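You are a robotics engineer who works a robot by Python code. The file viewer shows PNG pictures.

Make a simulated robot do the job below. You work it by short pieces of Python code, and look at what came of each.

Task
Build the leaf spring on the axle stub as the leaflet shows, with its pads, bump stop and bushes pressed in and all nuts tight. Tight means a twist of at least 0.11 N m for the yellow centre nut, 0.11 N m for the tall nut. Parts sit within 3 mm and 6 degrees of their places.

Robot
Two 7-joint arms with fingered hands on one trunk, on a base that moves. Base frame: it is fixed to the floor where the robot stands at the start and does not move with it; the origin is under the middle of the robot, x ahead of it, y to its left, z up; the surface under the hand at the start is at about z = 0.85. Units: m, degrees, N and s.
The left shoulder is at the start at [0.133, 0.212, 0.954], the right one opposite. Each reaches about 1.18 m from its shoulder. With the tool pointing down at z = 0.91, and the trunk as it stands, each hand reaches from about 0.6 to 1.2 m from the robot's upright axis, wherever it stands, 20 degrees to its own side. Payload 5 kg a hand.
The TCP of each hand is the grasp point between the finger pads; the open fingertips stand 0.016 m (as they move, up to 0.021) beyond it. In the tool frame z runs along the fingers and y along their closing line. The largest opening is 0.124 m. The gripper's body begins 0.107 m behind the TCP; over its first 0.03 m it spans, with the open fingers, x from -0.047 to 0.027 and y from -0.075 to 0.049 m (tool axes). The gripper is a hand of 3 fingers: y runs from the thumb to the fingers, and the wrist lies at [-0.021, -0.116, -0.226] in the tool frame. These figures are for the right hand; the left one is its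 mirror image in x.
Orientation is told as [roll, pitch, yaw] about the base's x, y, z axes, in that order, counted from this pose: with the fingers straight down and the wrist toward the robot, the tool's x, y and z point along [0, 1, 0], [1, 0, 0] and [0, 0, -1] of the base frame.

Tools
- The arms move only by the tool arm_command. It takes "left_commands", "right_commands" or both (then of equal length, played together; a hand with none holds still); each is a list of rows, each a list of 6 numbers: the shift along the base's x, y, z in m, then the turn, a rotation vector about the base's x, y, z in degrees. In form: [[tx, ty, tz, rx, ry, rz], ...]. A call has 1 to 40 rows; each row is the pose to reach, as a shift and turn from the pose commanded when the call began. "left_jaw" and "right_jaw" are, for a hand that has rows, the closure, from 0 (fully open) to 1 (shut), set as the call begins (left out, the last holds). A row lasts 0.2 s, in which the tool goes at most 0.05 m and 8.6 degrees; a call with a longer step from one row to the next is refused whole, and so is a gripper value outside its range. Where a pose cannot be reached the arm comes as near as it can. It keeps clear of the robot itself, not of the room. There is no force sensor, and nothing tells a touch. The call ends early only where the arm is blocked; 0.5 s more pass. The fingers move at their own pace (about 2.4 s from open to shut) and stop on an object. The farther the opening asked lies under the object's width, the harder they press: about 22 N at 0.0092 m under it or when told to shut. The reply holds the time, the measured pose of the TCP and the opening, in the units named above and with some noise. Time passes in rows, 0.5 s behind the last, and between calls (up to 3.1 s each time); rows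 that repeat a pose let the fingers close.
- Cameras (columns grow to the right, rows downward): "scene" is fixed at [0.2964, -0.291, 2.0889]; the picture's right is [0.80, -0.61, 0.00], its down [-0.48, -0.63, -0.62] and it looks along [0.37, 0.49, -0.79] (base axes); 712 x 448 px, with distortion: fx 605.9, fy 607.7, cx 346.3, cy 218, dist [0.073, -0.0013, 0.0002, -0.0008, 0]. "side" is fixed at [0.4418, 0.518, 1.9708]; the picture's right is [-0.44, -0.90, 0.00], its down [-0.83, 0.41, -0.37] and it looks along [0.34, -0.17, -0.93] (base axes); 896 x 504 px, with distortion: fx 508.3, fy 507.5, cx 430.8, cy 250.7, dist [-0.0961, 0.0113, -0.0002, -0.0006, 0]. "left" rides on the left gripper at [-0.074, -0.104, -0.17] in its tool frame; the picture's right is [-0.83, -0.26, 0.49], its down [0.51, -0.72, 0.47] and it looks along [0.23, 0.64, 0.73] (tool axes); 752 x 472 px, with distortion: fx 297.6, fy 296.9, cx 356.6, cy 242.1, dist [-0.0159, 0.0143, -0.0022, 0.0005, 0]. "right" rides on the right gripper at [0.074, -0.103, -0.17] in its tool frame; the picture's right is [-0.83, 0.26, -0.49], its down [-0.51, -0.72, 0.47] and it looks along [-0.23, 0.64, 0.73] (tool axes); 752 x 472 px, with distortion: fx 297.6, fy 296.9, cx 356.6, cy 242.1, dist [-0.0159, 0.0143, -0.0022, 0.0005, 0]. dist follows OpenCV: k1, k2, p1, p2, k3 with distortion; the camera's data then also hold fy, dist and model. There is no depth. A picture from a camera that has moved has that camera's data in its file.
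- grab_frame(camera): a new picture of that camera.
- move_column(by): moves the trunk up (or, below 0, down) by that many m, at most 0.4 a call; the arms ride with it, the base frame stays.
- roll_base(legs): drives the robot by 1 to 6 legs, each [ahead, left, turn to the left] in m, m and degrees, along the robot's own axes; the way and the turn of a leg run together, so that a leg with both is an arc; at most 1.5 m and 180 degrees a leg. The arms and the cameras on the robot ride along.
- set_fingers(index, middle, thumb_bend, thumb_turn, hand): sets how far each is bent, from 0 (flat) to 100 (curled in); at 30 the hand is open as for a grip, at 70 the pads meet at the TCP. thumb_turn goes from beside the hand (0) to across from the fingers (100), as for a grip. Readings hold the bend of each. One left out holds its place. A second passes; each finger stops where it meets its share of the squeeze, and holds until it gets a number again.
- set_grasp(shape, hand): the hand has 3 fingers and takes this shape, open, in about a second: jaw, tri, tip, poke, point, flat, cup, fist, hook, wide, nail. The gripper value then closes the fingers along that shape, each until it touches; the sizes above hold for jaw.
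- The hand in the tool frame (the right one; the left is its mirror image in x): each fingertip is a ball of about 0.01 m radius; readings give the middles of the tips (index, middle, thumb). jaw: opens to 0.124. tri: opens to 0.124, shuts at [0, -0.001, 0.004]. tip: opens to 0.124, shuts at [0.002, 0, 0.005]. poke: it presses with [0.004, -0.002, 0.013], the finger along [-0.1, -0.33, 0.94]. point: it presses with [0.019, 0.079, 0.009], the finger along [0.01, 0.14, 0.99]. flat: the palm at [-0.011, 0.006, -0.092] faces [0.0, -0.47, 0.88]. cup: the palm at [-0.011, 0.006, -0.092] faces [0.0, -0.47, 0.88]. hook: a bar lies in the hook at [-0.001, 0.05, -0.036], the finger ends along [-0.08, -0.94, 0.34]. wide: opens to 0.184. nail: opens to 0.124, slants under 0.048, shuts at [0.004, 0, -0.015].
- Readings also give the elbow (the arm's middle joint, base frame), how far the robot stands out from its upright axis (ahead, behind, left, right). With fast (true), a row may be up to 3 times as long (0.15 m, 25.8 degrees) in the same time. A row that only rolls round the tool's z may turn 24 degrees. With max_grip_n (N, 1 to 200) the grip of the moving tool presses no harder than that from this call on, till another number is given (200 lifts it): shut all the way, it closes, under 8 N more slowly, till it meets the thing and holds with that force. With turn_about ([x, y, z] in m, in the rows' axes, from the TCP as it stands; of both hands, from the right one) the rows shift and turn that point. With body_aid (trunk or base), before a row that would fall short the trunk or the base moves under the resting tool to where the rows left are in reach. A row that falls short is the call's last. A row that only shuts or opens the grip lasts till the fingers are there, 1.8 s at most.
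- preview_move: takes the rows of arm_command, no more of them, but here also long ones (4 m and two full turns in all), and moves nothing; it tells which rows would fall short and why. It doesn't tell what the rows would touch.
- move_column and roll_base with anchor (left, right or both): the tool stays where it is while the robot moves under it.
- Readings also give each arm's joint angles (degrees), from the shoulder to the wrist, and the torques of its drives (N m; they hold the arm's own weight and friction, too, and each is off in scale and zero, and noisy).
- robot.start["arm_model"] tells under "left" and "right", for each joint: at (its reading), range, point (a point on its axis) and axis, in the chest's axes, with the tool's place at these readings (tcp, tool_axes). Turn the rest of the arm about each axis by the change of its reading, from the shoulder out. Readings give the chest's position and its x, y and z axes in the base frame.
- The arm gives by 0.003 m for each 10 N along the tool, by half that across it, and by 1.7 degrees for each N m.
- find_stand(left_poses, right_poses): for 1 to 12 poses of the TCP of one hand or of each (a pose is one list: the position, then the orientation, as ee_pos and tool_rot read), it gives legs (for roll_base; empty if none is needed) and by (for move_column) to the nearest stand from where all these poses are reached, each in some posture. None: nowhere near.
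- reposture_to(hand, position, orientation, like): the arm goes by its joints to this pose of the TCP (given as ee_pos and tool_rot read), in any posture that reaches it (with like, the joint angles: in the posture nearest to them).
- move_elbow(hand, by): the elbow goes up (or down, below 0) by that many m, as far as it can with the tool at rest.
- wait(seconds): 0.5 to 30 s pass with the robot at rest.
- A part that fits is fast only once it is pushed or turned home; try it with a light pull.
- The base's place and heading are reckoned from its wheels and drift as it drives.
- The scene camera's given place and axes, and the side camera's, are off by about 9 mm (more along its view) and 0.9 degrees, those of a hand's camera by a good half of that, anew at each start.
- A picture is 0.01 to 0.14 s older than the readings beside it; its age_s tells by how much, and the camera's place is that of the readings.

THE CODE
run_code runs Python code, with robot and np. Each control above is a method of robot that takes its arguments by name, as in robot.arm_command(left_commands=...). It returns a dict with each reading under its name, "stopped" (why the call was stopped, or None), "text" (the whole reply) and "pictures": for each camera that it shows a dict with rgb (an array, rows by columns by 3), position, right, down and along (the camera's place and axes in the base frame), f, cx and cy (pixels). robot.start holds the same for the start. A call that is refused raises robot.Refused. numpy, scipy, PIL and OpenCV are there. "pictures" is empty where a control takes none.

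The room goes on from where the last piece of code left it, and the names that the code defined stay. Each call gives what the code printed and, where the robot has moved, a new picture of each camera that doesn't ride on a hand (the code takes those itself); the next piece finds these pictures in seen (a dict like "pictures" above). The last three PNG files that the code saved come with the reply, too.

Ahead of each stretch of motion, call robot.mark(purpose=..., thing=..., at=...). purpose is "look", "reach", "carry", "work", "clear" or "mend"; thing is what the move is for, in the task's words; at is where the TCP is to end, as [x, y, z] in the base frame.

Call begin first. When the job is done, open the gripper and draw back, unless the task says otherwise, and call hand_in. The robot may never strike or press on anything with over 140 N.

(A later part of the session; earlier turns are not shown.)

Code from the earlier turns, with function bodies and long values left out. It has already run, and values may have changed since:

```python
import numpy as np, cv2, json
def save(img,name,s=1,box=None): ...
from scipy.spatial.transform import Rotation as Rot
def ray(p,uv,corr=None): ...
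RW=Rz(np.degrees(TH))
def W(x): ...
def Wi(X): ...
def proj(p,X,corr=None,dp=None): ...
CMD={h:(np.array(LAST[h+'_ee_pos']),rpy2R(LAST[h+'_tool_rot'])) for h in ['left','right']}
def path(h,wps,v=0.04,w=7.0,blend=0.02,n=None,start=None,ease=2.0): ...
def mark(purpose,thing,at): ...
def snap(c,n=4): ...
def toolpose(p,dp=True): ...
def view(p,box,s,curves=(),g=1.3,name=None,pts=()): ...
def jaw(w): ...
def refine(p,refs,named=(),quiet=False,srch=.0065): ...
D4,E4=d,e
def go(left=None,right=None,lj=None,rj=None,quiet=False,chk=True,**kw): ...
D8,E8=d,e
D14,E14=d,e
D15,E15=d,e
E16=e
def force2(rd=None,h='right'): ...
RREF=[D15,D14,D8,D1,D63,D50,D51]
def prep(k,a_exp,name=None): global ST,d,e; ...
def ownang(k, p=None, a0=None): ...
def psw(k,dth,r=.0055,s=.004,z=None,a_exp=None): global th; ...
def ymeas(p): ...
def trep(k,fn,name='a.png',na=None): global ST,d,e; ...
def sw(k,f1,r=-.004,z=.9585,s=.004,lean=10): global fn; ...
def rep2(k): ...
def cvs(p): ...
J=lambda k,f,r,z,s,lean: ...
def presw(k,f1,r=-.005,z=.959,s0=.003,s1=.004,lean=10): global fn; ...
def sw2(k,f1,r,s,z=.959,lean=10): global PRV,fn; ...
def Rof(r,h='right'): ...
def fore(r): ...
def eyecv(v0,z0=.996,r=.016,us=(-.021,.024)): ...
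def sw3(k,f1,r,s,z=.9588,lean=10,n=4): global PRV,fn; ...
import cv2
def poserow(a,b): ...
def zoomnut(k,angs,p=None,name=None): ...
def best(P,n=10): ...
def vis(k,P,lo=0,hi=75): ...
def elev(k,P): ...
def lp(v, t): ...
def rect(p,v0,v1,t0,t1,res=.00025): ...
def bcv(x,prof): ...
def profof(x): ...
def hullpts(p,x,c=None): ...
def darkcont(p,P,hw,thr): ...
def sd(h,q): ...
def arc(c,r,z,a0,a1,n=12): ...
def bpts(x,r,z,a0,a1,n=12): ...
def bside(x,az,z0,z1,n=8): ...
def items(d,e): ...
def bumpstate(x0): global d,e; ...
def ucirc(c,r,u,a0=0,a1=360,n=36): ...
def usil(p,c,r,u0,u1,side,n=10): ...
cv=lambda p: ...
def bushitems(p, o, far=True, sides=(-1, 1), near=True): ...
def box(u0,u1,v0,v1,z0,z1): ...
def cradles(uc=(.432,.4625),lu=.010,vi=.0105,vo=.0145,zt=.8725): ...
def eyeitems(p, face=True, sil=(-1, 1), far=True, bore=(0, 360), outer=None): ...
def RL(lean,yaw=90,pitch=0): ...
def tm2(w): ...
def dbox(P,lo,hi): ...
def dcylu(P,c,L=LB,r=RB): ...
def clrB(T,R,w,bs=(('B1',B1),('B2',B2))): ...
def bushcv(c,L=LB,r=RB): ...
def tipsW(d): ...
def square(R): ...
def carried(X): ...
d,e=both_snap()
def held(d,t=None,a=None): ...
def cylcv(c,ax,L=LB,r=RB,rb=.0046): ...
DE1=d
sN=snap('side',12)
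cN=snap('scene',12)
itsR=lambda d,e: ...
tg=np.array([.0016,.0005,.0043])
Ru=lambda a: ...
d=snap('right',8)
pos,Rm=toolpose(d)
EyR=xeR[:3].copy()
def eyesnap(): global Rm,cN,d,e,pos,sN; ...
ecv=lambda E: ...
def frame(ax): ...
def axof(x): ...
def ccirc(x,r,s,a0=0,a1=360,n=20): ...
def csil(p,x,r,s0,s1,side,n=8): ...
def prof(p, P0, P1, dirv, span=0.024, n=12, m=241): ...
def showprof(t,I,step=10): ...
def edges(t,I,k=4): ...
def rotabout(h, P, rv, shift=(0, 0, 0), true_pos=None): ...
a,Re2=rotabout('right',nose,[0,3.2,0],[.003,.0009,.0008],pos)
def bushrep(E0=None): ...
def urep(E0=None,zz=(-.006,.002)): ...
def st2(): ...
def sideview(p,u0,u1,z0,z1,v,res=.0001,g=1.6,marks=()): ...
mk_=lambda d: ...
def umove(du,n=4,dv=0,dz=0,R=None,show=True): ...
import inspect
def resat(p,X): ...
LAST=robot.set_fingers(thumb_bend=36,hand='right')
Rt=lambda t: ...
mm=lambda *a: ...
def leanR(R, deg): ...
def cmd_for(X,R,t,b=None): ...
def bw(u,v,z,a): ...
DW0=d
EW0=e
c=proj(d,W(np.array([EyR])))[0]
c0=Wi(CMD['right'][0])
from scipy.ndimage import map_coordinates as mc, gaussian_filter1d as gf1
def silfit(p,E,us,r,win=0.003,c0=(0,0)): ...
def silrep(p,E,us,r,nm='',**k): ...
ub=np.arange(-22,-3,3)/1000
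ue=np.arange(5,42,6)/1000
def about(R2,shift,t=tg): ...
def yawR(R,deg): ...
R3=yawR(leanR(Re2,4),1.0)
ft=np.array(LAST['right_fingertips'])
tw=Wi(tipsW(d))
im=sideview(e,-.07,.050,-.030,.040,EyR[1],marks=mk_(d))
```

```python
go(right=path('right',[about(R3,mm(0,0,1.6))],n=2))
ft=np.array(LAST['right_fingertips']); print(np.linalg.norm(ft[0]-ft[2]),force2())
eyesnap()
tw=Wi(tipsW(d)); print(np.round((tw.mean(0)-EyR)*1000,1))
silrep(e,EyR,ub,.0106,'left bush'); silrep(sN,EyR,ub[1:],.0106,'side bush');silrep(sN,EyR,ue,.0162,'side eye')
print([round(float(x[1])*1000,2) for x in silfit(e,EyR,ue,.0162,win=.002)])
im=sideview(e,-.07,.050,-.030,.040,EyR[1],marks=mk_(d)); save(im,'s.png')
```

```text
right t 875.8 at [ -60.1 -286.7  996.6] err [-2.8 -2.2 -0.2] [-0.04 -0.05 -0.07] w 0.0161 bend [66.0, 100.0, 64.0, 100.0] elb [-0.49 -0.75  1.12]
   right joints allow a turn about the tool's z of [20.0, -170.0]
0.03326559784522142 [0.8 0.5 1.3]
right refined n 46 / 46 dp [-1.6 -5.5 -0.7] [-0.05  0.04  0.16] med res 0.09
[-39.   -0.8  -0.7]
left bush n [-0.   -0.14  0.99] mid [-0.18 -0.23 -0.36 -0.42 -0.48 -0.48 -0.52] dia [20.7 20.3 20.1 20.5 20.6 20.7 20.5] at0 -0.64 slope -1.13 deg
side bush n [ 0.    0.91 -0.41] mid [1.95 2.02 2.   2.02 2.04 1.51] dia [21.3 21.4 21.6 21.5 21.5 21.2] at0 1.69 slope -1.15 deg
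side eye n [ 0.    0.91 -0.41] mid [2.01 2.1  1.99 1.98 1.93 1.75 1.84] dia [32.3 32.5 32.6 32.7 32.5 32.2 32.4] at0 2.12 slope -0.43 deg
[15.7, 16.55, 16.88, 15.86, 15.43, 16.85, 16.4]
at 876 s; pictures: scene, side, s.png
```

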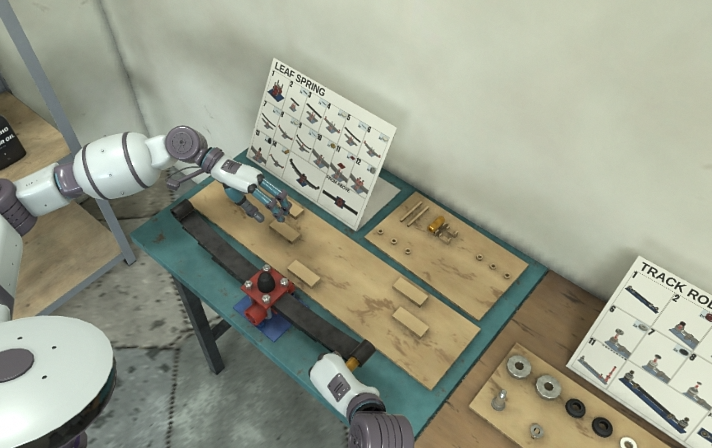

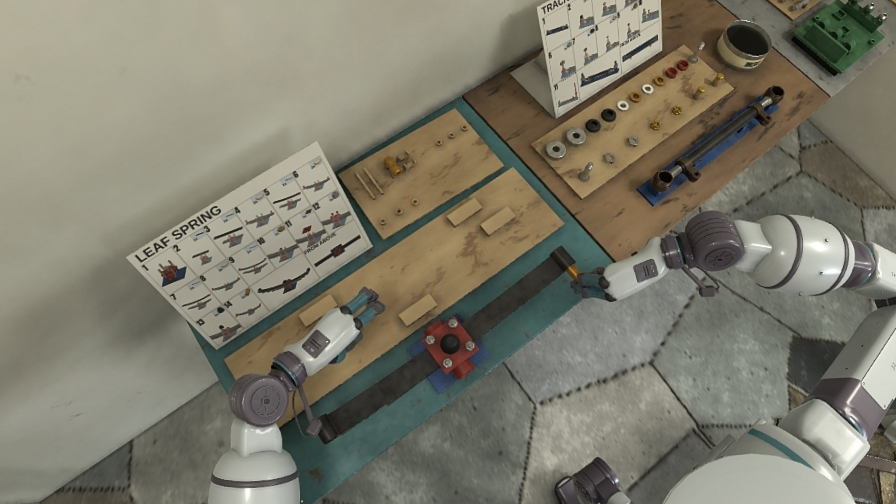

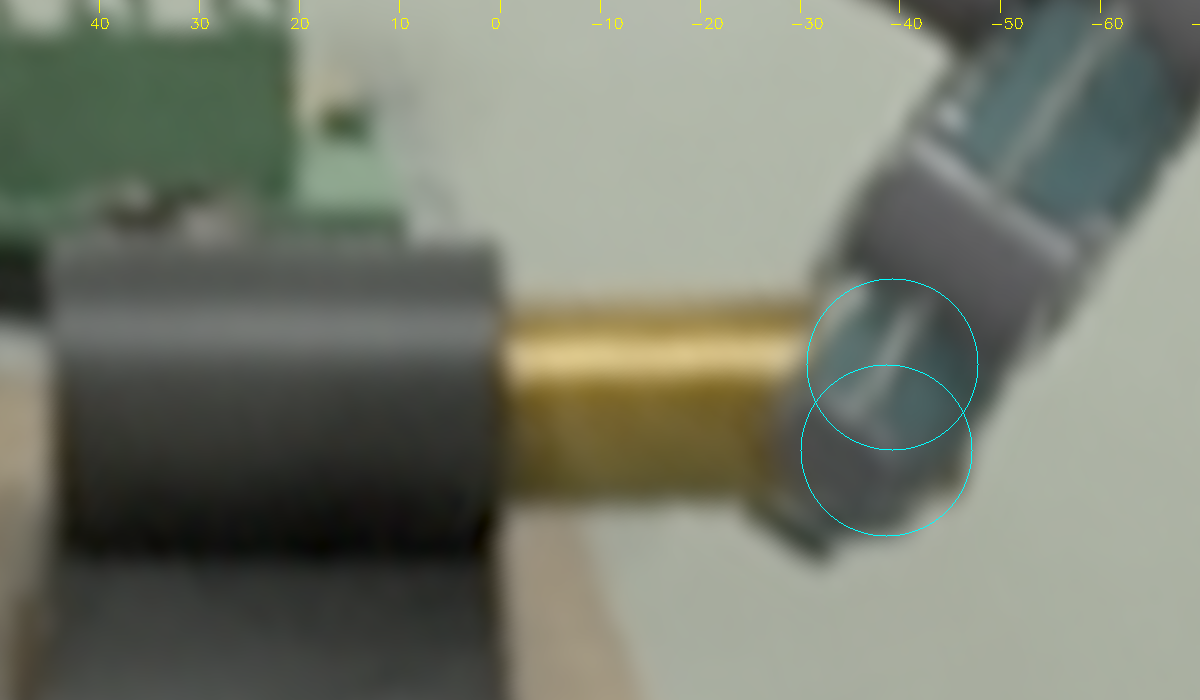

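```python
go(right=path('right',[about(R3,mm(13.5,0,-0.5))],n=5))
ft=np.array(LAST['right_fingertips']); print(np.linalg.norm(ft[0]-ft[2]),force2())
eyesnap(); urep()
tw=Wi(tipsW(d)); print(np.round((tw.mean(0)-EyR)*1000,1))
silrep(e,EyR,ub[4:],.0106,'left bush')
im=sideview(e,-.07,.050,-.030,.040,EyR[1],marks=mk_(d)); save(im,'s.png')
```

```text
right t 877.0 at [ -45.1 -287.7  997. ] err [-1.2 -3.2  0.7] [ 0.16  0.04 -0.24] w 0.016 bend [66.0, 100.0, 64.0, 100.0] elb [-0.47 -0.75  1.11]
   right joints allow a turn about the tool's z of [20.0, -170.0]
0.03297483889270727 [0.8 1.7 0.8]
right refined n 11 / 11 dp [-2.2 -5.4 -1.8] [-0.05  0.01  0.15] med res 0.11
u edges [(-37.0, 7.8), (-34.6, 3.1), (-34.0, 3.1), (-14.8, 2.0), (-14.2, 2.0), (0.2, 4.5), (46.4, 11.6)]
yellow -16:0.31 -14:0.64 -12:0.88 -10:0.94 -8:0.95 -6:0.94 -4:0.96 -2:0.88 0:0.69 2:0.40 44:0.27 46:0.32 48:0.29 50:0.34 52:0.35 54:0.34 56:0.34 58:0.34 60:0.33
[-25.8  -0.2  -3.1]
left bush n [-0.   -0.15  0.99] mid [-1.38 -1.13 -1.09] dia [20.9 20.5 20.5] at0 -0.86 slope 2.79 deg
at 877 s; pictures: scene, side, b.png, s.png
```

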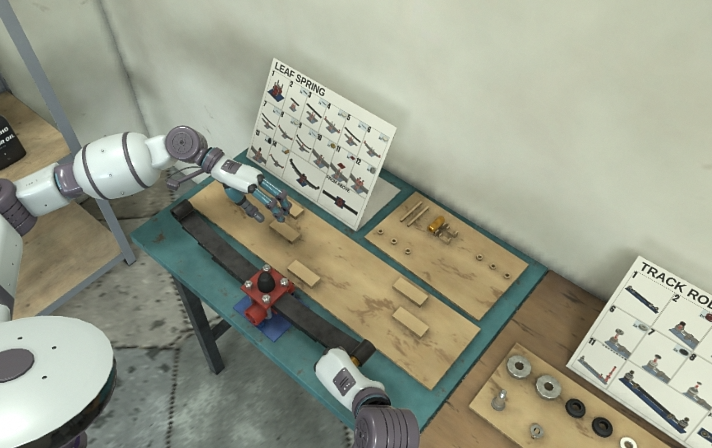

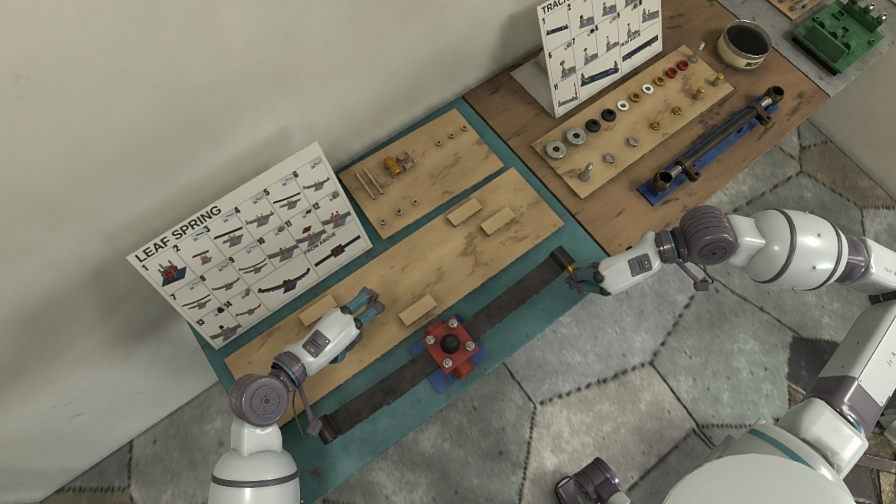

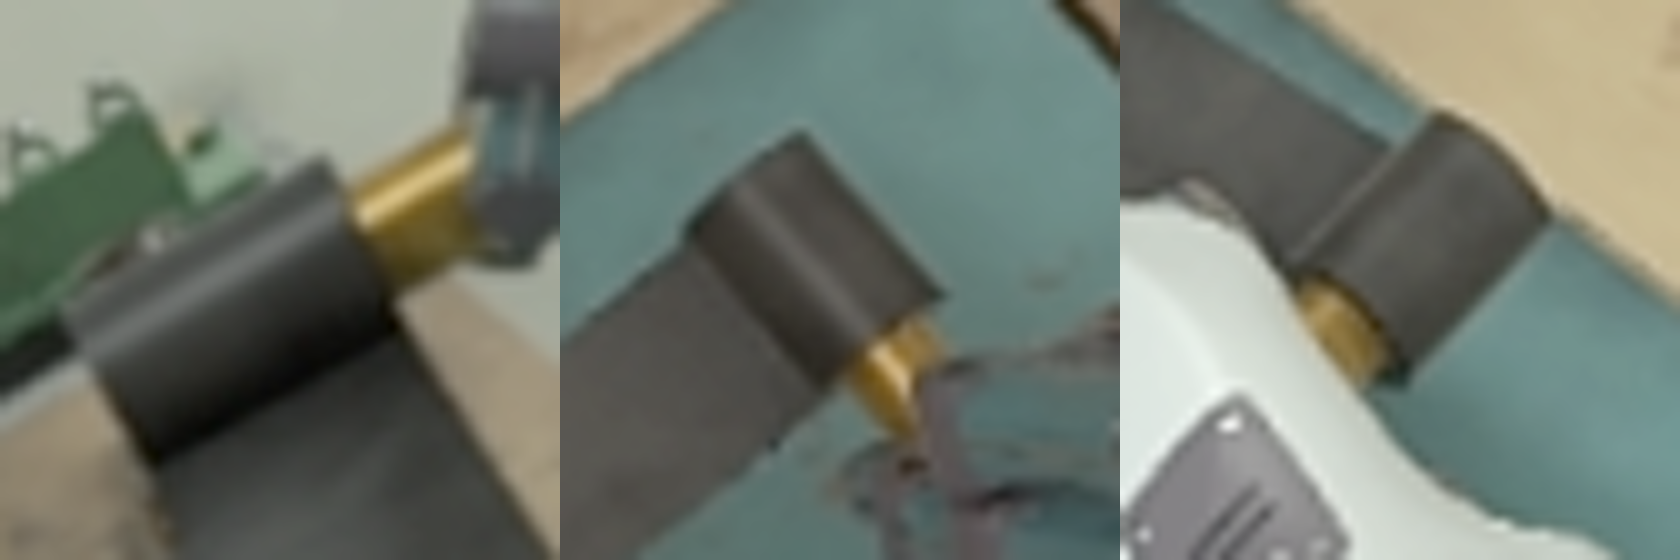

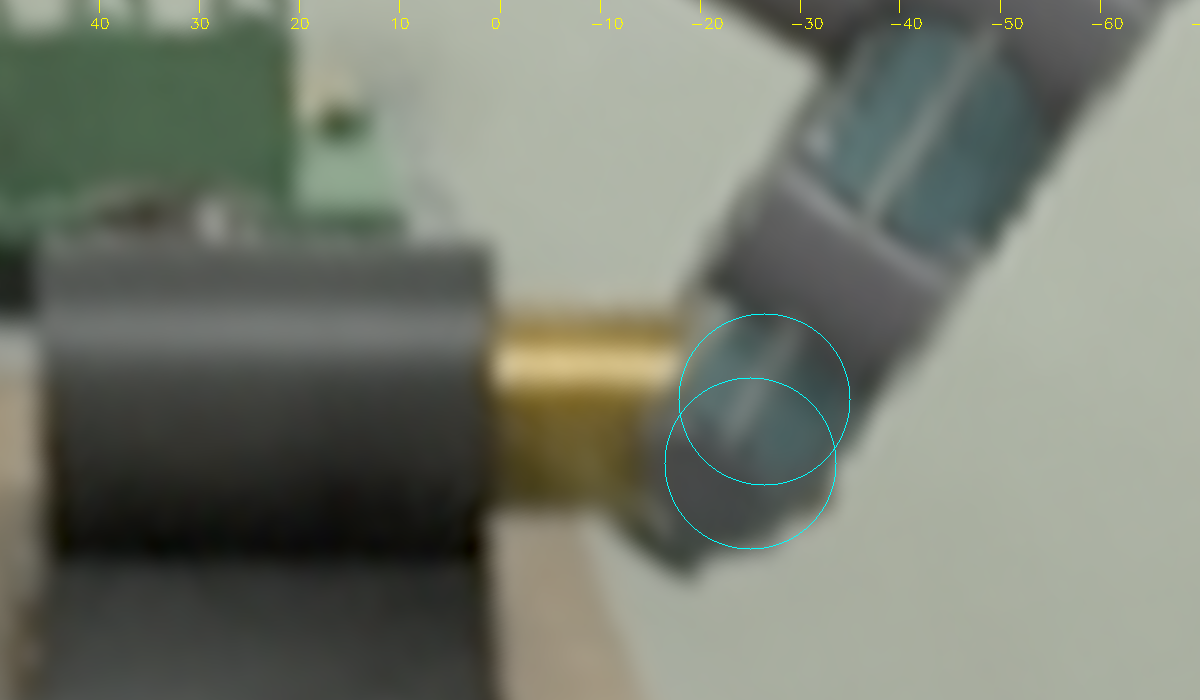

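```python
RREF.append(DW0)
pp=[CMD['right']]*2+path('right',[about(R3,mm(13.5,-0.5,0))],n=3)
go(right=pp,rj=jaw(.030))
print(LAST['right_fingertips'],force2())
eyesnap(); urep()
tw=Wi(tipsW(d)); print(np.round((tw-EyR)*1000,1),np.round((tw.mean(0)-EyR)*1000,1))
silrep(e,EyR,np.array([-31,-29,-27])/1000,.0106,'left bush',c0=(0,-.004))
im=sideview(e,-.07,.050,-.030,.040,EyR[1],marks=mk_(d)); save(im,'s.png')
c=proj(d,W(np.array([EyR])))[0]
view(d,(c[0]-80,c[1]-60,c[0]+60,c[1]+60),8,g=1.8,name='a.png')
```

```text
right t 879.3 at [ -33.5 -288.1  996.8] err [-3.1 -3.1  0.5] [-0.14  0.05 -0.14] w 0.0306 bend [59.0, 93.0, 60.0, 100.0] elb [-0.46 -0.75  1.11]
   right joints allow a turn about the tool's z of [20.0, -170.0]
[[0.0026, 0.0256, 0.0043], [-0.0128, -0.0048, -0.056], [0.0007, -0.0258, 0.0033]] [ 0.3 -0.4  0.7]
refine: no landmarks
u edges [(-34.2, 15.9), (-21.4, 1.4), (-20.8, 1.3), (-18.2, 2.2), (-6.0, 1.5), (1.8, 4.8), (46.2, 11.6)]
yellow -34:0.27 -32:0.82 -30:0.86 -28:0.91 -26:0.93 -24:0.91 -22:0.68 -20:0.27 44:0.27 46:0.30 48:0.29 50:0.34 52:0.34 54:0.34 56:0.34 58:0.33 60:0.33
[[ -9.3  30.9   9.4]
 [ -9.5 -18.7  -4.2]] [-9.4  6.1  2.6]
left bush n [-0.   -0.15  0.99] mid [-1.08 -1.08 -0.9 ] dia [20.3 20.3 20.1] at0 0.32 slope 2.65 deg
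at 879 s; pictures: scene, side, b.png, s.png, a.png
```

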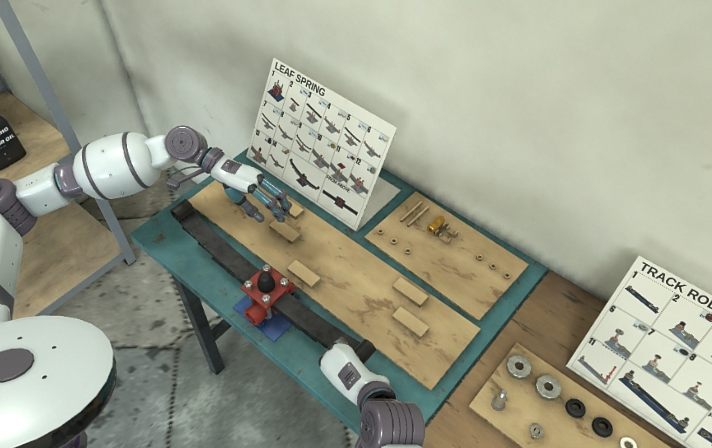

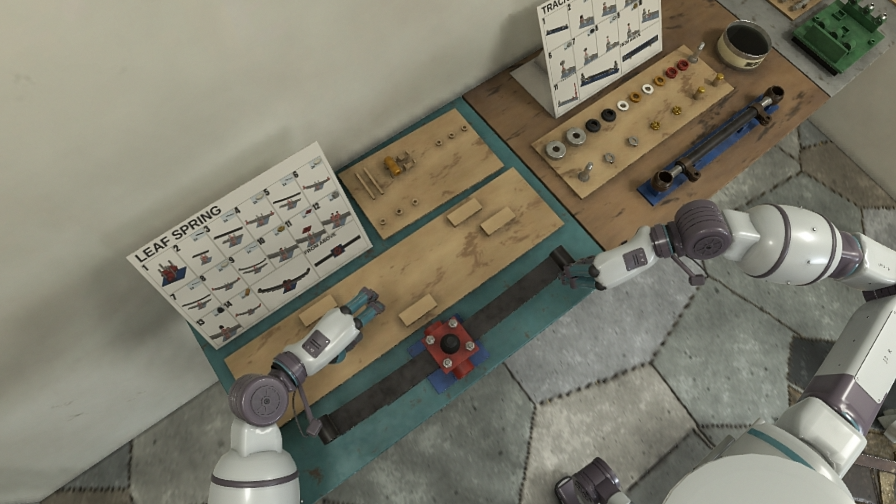

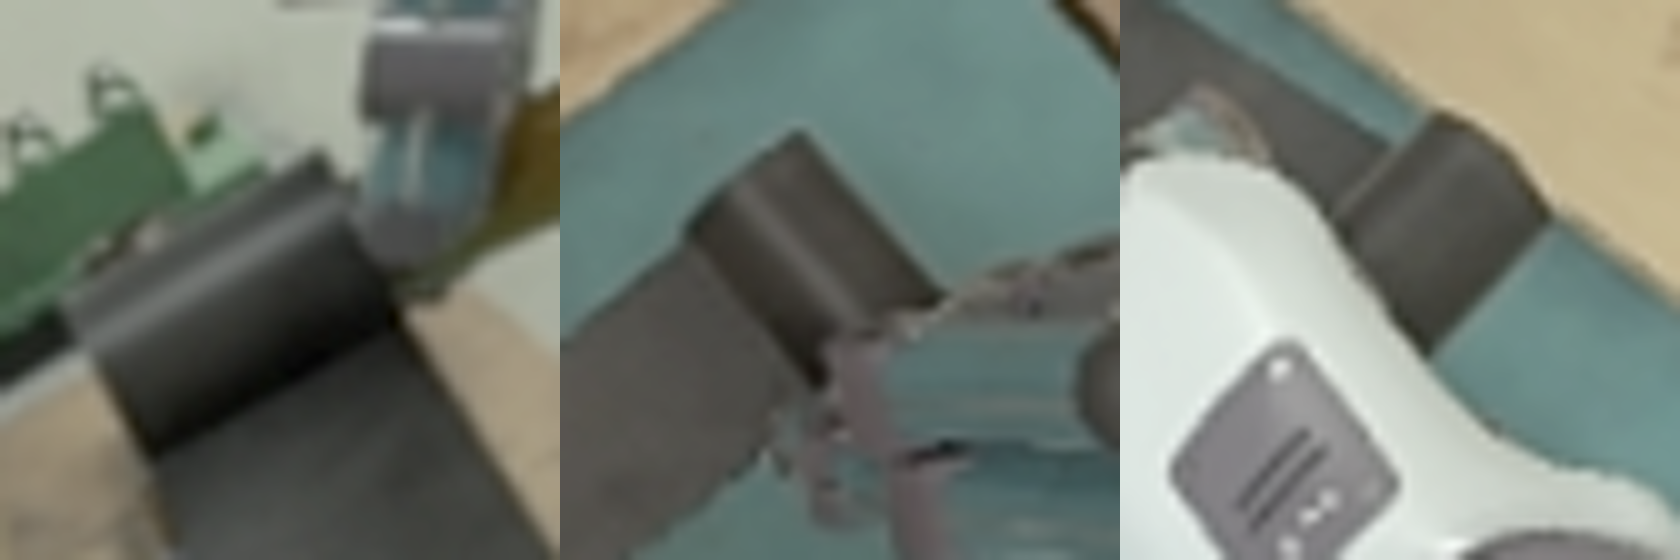

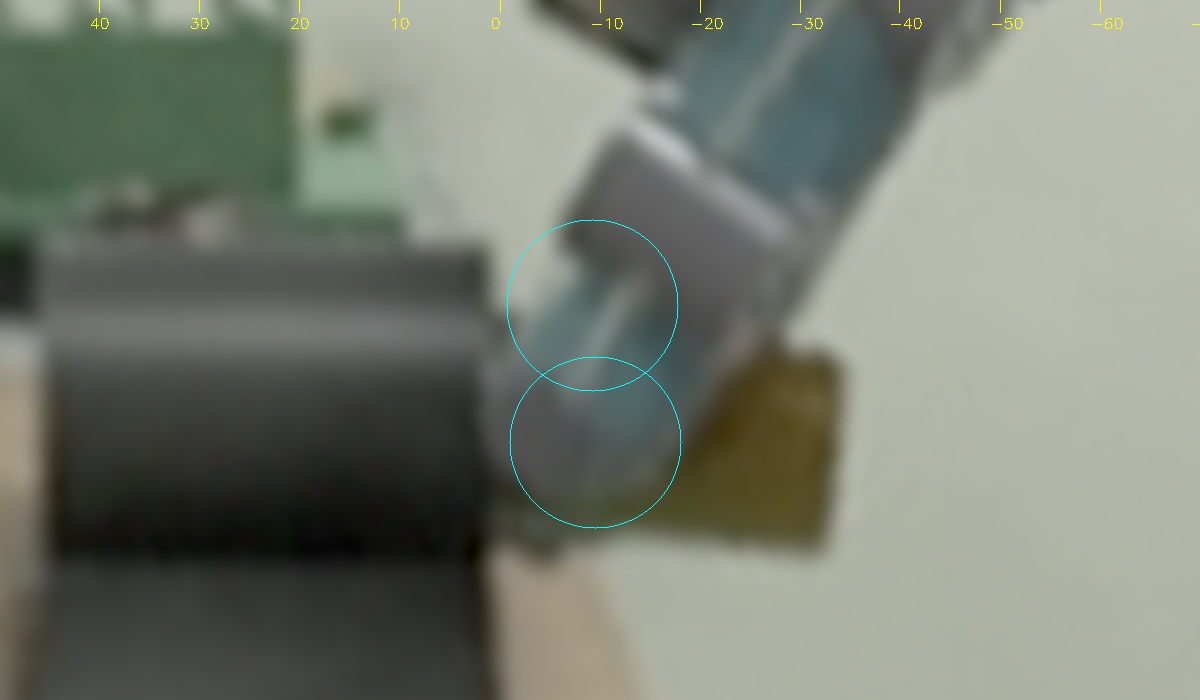

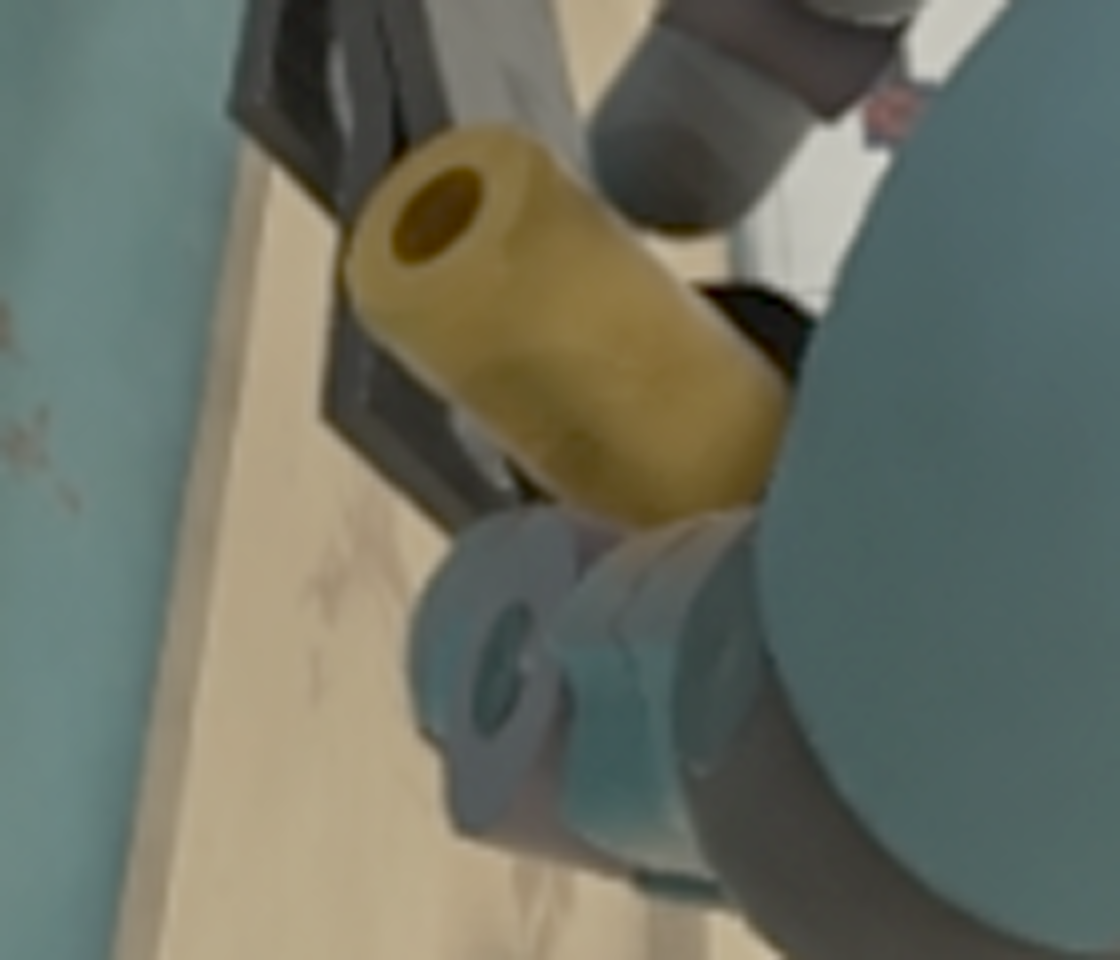

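```python
def eyesnap(srch=0.010):
    global d,e,sN,cN,pos,Rm
    d=snap('right'); refine(d,RREF+[DE1],srch=srch)
    e=snap('left'); refine(e,[E16,E15,E14,E8,E4],quiet=True)
    sN=snap('side'); cN=snap('scene'); pos,Rm=toolpose(d)
print(len(RREF))
d=snap('right'); refine(d,RREF+[DE1],srch=0.010)
tw=Wi(tipsW(d)); print(np.round((tw-EyR)*1000,1),np.round((tw.mean(0)-EyR)*1000,1))
save(d['rgb'],'d.png')
```

```text
8
right refined n 88 / 88 dp [-1.4 -6.1 -2.1] [-0.01  0.11  0.15] med res 0.12
[[-11.3  25.2   7. ]
 [-11.4 -24.4  -6.6]] [-11.3   0.4   0.2]
at 879 s; pictures: d.png
```

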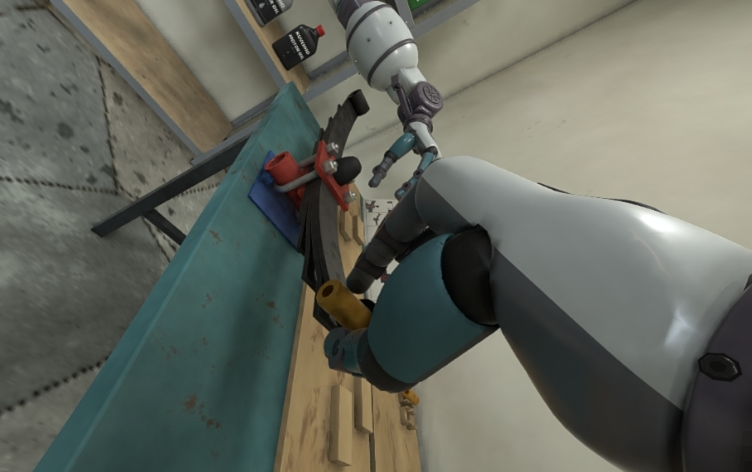

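```python
go(right=path('right',[about(R3,mm(1.2,0.6,-2.7))],n=2))
go(right=[CMD['right']]*3,rj=jaw(.008))
ft=np.array(LAST['right_fingertips']); print(ft,np.linalg.norm(ft[0]-ft[2]),force2())
eyesnap()
tw=Wi(tipsW(d)); print(np.round((tw-EyR)*1000,1),np.round((tw.mean(0)-EyR)*1000,1))
silrep(e,EyR,np.array([-31,-29,-27])/1000,.0106,'left bush',c0=(0,-.004))
im=sideview(e,-.07,.050,-.030,.040,EyR[1],marks=mk_(d)); save(im,'s.png')
view(d,(c[0]-80,c[1]-60,c[0]+60,c[1]+60),8,g=1.8,name='a.png')
```

```text
right t 880.0 at [ -30.6 -287.   994.3] err [-1.5 -2.6  0.7] [-0.14  0.05 -0.14] w 0.0306 bend [59.0, 93.0, 60.0, 100.0] elb [-0.46 -0.75  1.11]
   right joints allow a turn about the tool's z of [20.0, -170.0]
right t 881.6 at [ -31.  -288.1  993.8] err [-1.9 -3.6  0.2] [-0.14  0.05 -0.14] w 0.0195 bend [68.0, 99.0, 63.0, 100.0] elb [-0.46 -0.75  1.11]
   right joints allow a turn about the tool's z of [20.0, -170.0]
[[ 0.0028  0.0142  0.0041]
 [-0.0123 -0.0057 -0.0669]
 [ 0.0013 -0.0198  0.0021]] 0.03409178786746157 [ 2.9 -0.   2.4]
right refined n 94 / 94 dp [-2.  -5.3 -1.5] [-0.02  0.07  0.18] med res 0.14
[[-10.   14.9  -0. ]
 [-10.6 -18.3  -7.9]] [-10.3  -1.7  -4. ]
left bush n [-0.   -0.15  0.99] mid [1.15 1.21 1.84] dia [20.2 20.4 21.7] at0 6.36 slope 9.80 deg
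at 882 s; pictures: scene, side, s.png, a.png
```

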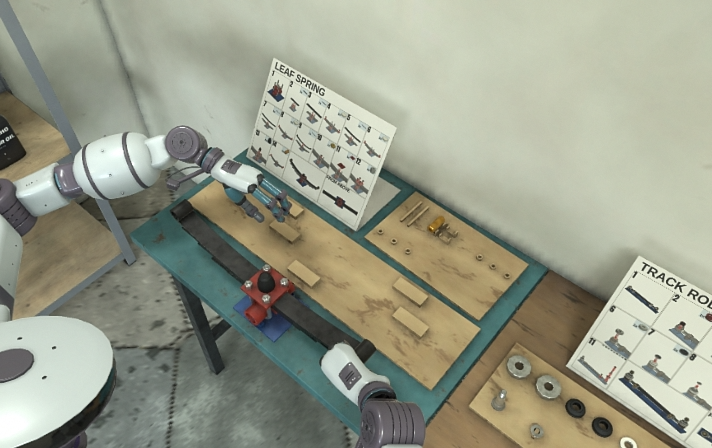

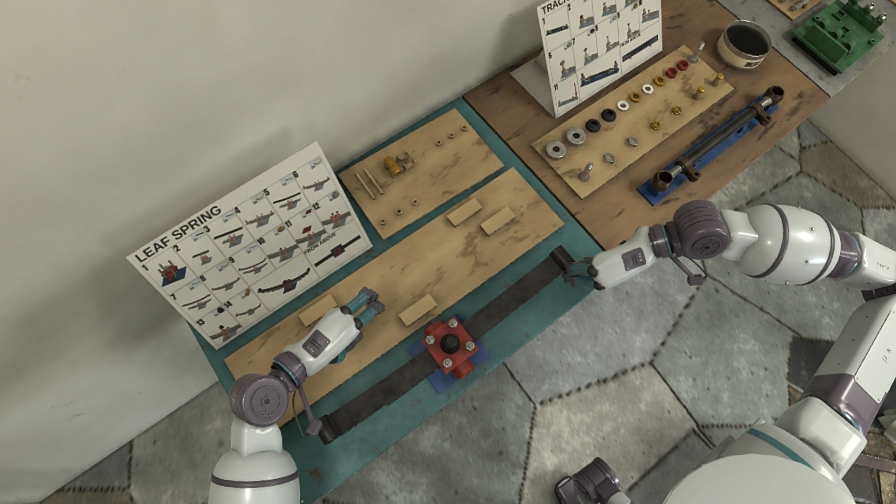

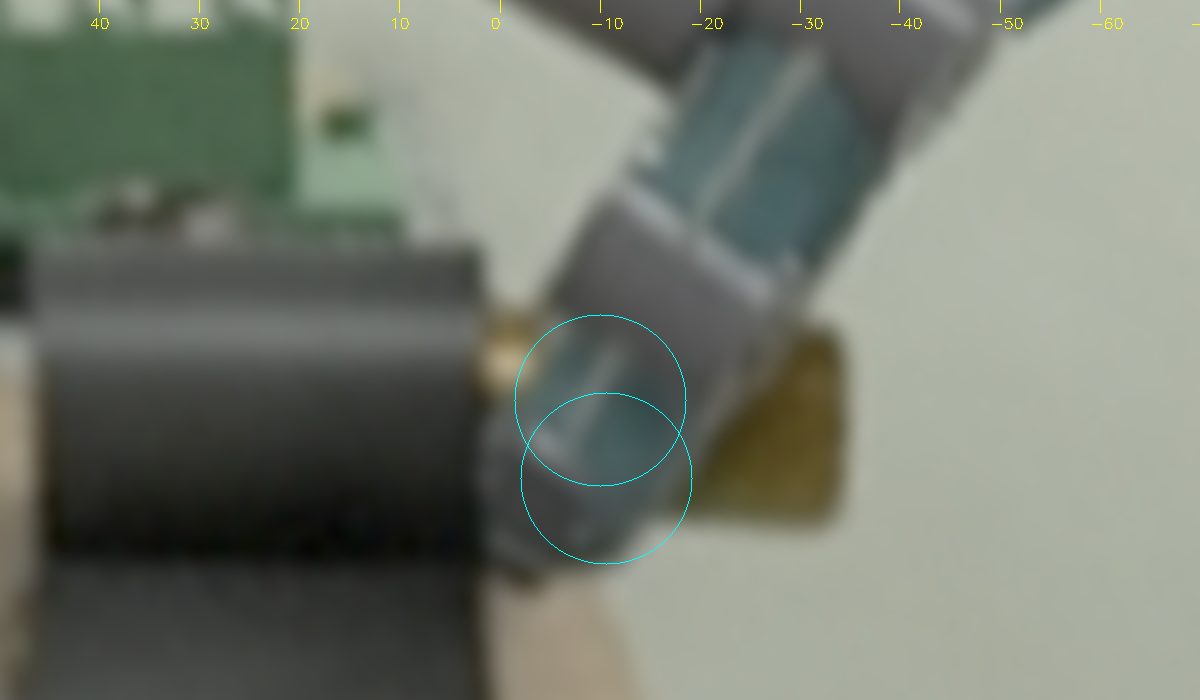

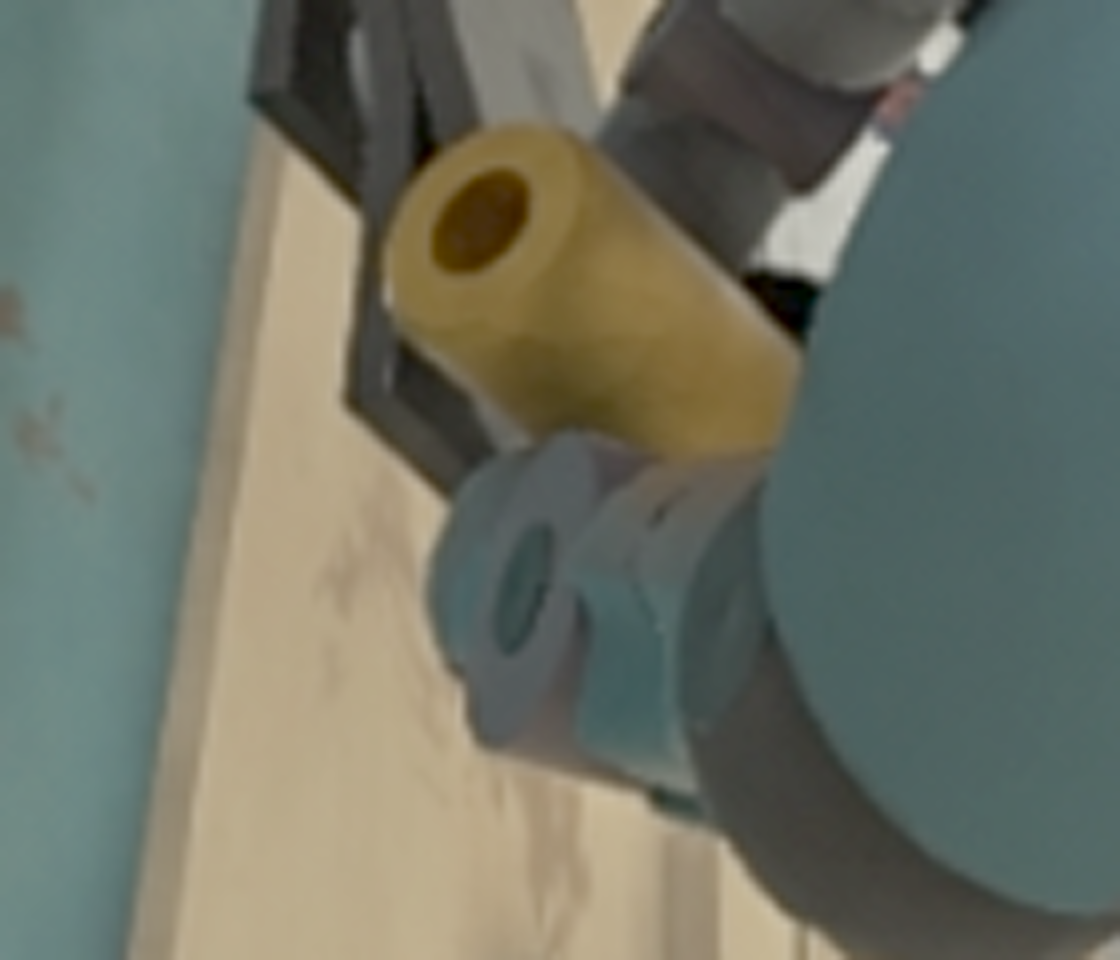

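```python
R4=leanR(R3,-1.5)
w1=about(R4,mm(-8,0.3,1.0)); w2=about(R4,mm(-35,0.3,1.2))
mark('mend','right bush',tuple(w2[0]))
go(right=path('right',[w1,w2],n=7))
ft=np.array(LAST['right_fingertips']); print(np.linalg.norm(ft[0]-ft[2]),force2())
eyesnap()
tw=Wi(tipsW(d)); print(np.round((tw.mean(0)-EyR)*1000,1))
print(edges(*prof(e,EyR)[:2]) if False else '')
silrep(e,EyR,np.array([-65,-63,-32,-29,-26,-23])/1000,.0106,'left bush',c0=(0,-.001),win=.004)
silrep(sN,EyR,np.array([-32,-29,-26,-23])/1000,.0106,'side bush');silrep(sN,EyR,ue,.0162,'side eye')
im=sideview(e,-.08,.040,-.030,.040,EyR[1],marks=mk_(d)); save(im,'s.png')
c=proj(d,W(np.array([EyR+mm(-30,0,0)])))[0]
view(d,(c[0]-80,c[1]-60,c[0]+60,c[1]+60),8,g=1.8,name='a.png')
```

```text
right t 883.5 at [ -65.9 -285.4  995.3] err [-1.9 -1.2  0.4] [ 0.02  0.17 -0.13] w 0.018 bend [67.0, 100.0, 63.0, 100.0] elb [-0.49 -0.75  1.12]
   right joints allow a turn about the tool's z of [20.0, -170.0]
0.03409178786746157 [ 0.1 -0.7  1.7]
right refined n 66 / 66 dp [-2.7 -6.8 -2. ] [-0.06  0.03  0.1 ] med res 0.11
[-45.2  -0.8  -1.6]

left bush n [-0.   -0.15  0.99] mid [ 0.18  1.75 -1.18 -0.32  0.73  1.72] dia [20.  23.  23.8 19.3 17.  18.9] at0 0.06 slope -0.60 deg
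side bush n [ 0.    0.91 -0.41] mid [1.02 1.98 1.41 1.42] dia [22.2 20.4 21.4 21.1] at0 2.03 slope 1.20 deg
side eye n [ 0.    0.91 -0.41] mid [2.08 2.15 2.06 2.03 1.95 1.88 1.84] dia [32.4 32.4 32.5 32.7 32.4 32.3 32.3] at0 2.18 slope -0.46 deg
at 883 s; pictures: scene, side, s.png, a.png
```

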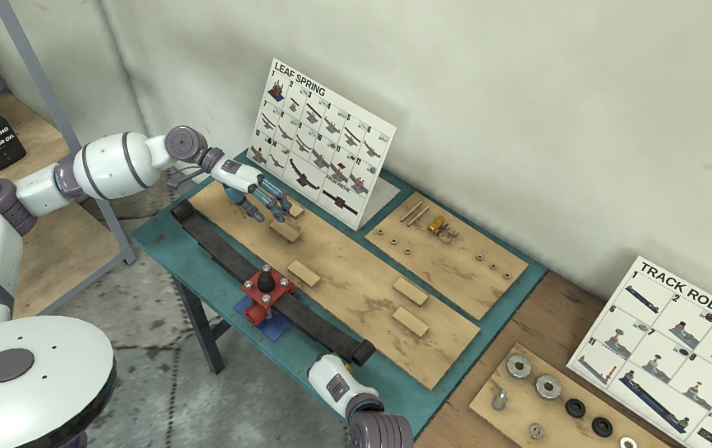

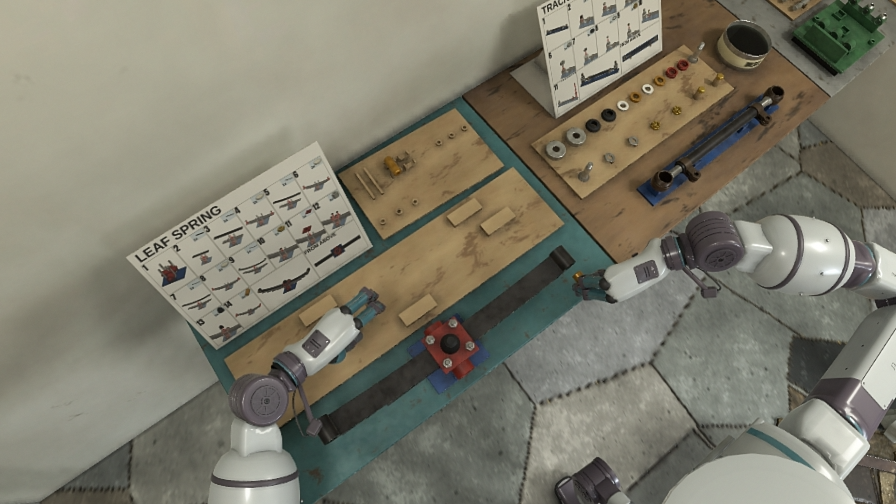

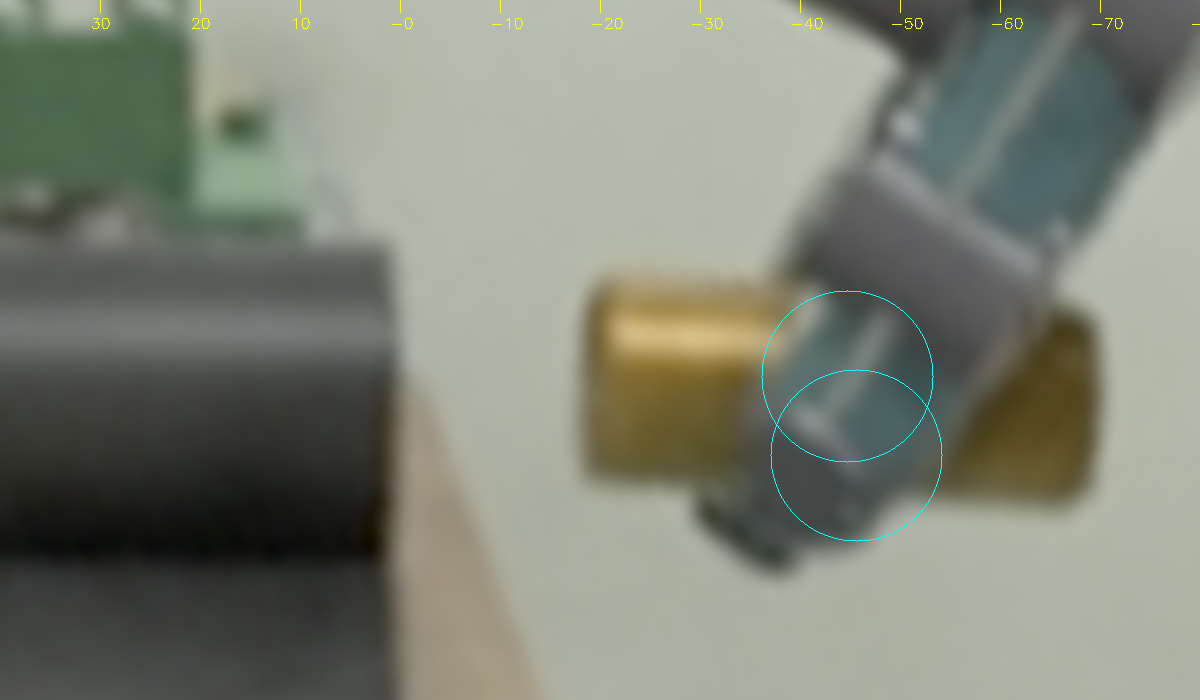

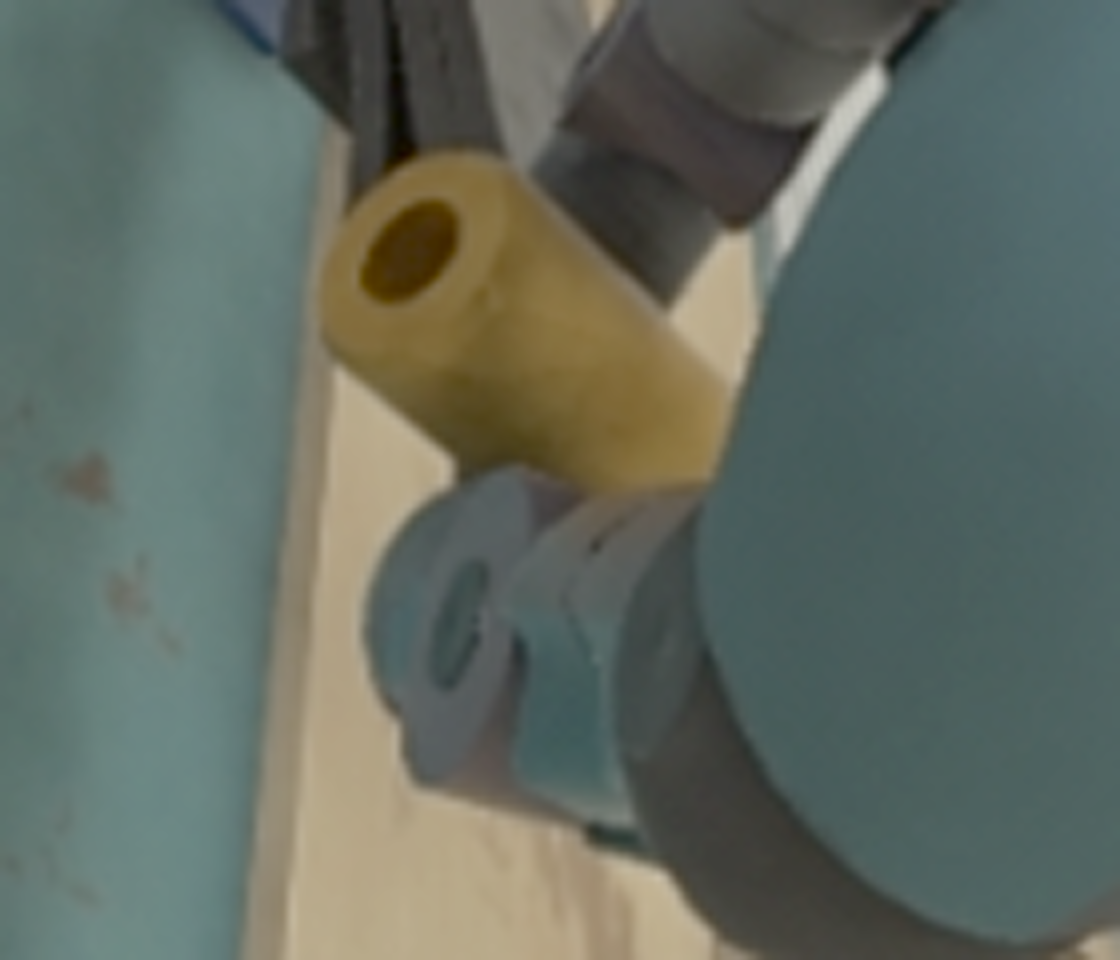

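```python
def borecentre(p,X0,hw=12):
    c=proj(p,W(np.array([X0])))[0]; x0,y0=int(c[0])-hw,int(c[1])-hw
    im=cv2.resize(p['rgb'][y0:y0+2*hw+1,x0:x0+2*hw+1].astype(np.float32),None,fx=8,fy=8,interpolation=cv2.INTER_CUBIC)
    g=im[...,1]; cc=((c-[x0,y0])+0.5)*8
    yy,xx=np.mgrid[:g.shape[0],:g.shape[1]]; rr=np.hypot(xx-cc[0],yy-cc[1])
    near=rr<50; k=np.unravel_index(np.argmin(np.where(near,cv2.GaussianBlur(g,(0,0),12),1e9)),g.shape)
    lo=g[k]; hi=np.median(g[(np.hypot(xx-k[1],yy-k[0])>62)&(np.hypot(xx-k[1],yy-k[0])<72)])
    n,lab=cv2.connectedComponents((g<(lo+hi)/2).astype(np.uint8)); m=lab==lab[k]
    return np.array([xx[m].mean(),yy[m].mean()])/8-0.5+0.0625+[x0,y0], m.sum()/64
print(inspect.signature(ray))
q,ar=borecentre(d,EyR+mm(-69,0,-1)); print(q,ar)
rr_=ray(d,q); print(rr_)
def onu(p,q,u):
    r=ray(p,q); r=np.array(r[1] if isinstance(r,tuple) else r).ravel(); C=Wi(np.array(p['position'])); w=RW.T@r
    return C+w*(u-C[0])/w[0]
for u in (-68.5,-69.3,-70): print(u,np.round((onu(d,q,EyR[0]+u/1000)-EyR)*1000,2))
silrep(e,EyR,np.array([-29,-26,-23])/1000,.0106,'left bush',c0=(0,.002),win=.002)
silrep(e,EyR,np.array([-66.5])/1000,.0106,'left bush',c0=(0,-.001),win=.002)
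o=silfit(d,EyR,np.array([-64,-60,-56,-52,-48,-44,-40])/1000,.0106,win=.0025); print([(round(x[0]*1000),round(x[1]*1000,1),round(x[2]*1000,1)) for x in o],o[0][3])
```

```text
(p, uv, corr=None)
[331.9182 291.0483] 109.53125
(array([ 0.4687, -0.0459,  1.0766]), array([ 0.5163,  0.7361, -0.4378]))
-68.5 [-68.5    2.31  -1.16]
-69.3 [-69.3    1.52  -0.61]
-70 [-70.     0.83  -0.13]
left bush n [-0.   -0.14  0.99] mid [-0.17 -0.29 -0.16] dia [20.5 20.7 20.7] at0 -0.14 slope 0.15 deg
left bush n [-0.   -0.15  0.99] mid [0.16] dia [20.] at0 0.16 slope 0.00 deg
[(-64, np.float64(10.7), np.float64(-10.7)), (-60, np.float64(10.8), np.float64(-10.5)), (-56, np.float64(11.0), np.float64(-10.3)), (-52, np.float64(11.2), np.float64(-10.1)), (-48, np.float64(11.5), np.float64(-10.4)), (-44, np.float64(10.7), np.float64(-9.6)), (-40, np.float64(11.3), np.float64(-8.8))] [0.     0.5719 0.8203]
at 883 s; pictures: none, as the robot has not moved
```

```python
R5=yawR(leanR(R4,-3.7),1.3)
w1=about(R5,mm(17,-0.7,-0.6))
mark('carry','right bush',tuple(w1[0]+mm(19,0,0)))
go(right=path('right',[w1],n=5))
def brep(un):
    global tw
    ft=np.array(LAST['right_fingertips']); print('tipdist %.1f'%(1000*np.linalg.norm(ft[0]-ft[2])),'F',force2())
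    eyesnap(); tw=Wi(tipsW(d)); m=(tw.mean(0)-EyR)*1000; print('pinch',np.round(m,1))
    um=m[0]
    silrep(e,EyR,np.array([um-21.5]+[u for u in (um+16,um+19,um+22) if u<-2])/1000,.0106,'left bush',win=.0025)
    us=[u for u in (um+16,um+19,um+22) if u<-2]
    if us: silrep(sN,EyR,np.array(us)/1000,.0106,'side bush',c0=(.002,0),win=.002)
    silrep(sN,EyR,ue,.0162,'side eye',c0=(.002,0),win=.002)
    silrep(d,EyR,np.array([um-19,um-15,um-11,um-7])/1000,.0106,'hand bush',win=.0025)
    im=sideview(e,-.07,.055,-.030,.040,EyR[1],marks=mk_(d)); save(im,'s.png')
brep(0)
```

```text
right t 884.9 at [ -46.9 -286.4  995.2] err [-0.1 -1.6  0.9] [ 0.19  0.19 -0.17] w 0.0159 bend [67.0, 100.0, 63.0, 100.0] elb [-0.46 -0.75  1.11]
   right joints allow a turn about the tool's z of [30.0, -170.0]
tipdist 33.3 F [ 0.  -0.2  1.7]
right refined n 82 / 83 dp [-2.9 -5.2 -1.2] [0.01 0.08 0.17] med res 0.13
pinch [-27.3  -1.4  -2.5]
left bush n [-0.   -0.14  0.99] mid [0.98 1.02 0.94 0.91] dia [19.9 21.  20.5 20.5] at0 0.95 slope -0.04 deg
side bush n [ 0.    0.91 -0.41] mid [-0.48  0.16  0.37] dia [21.6 20.4 20.3] at0 1.20 slope 8.18 deg
side eye n [ 0.    0.91 -0.41] mid [0.65 0.76 0.59 0.65 0.61 0.42 0.3 ] dia [32.4 32.4 32.3 32.6 32.6 32.2 32.3] at0 0.80 slope -0.58 deg
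hand bush n [0.   0.59 0.81] mid [ 0.12  0.2  -0.06  0.3 ] dia [21.6 21.7 22.3 21.9] at0 0.41 slope 0.39 deg
at 885 s; pictures: scene, side, s.png
```

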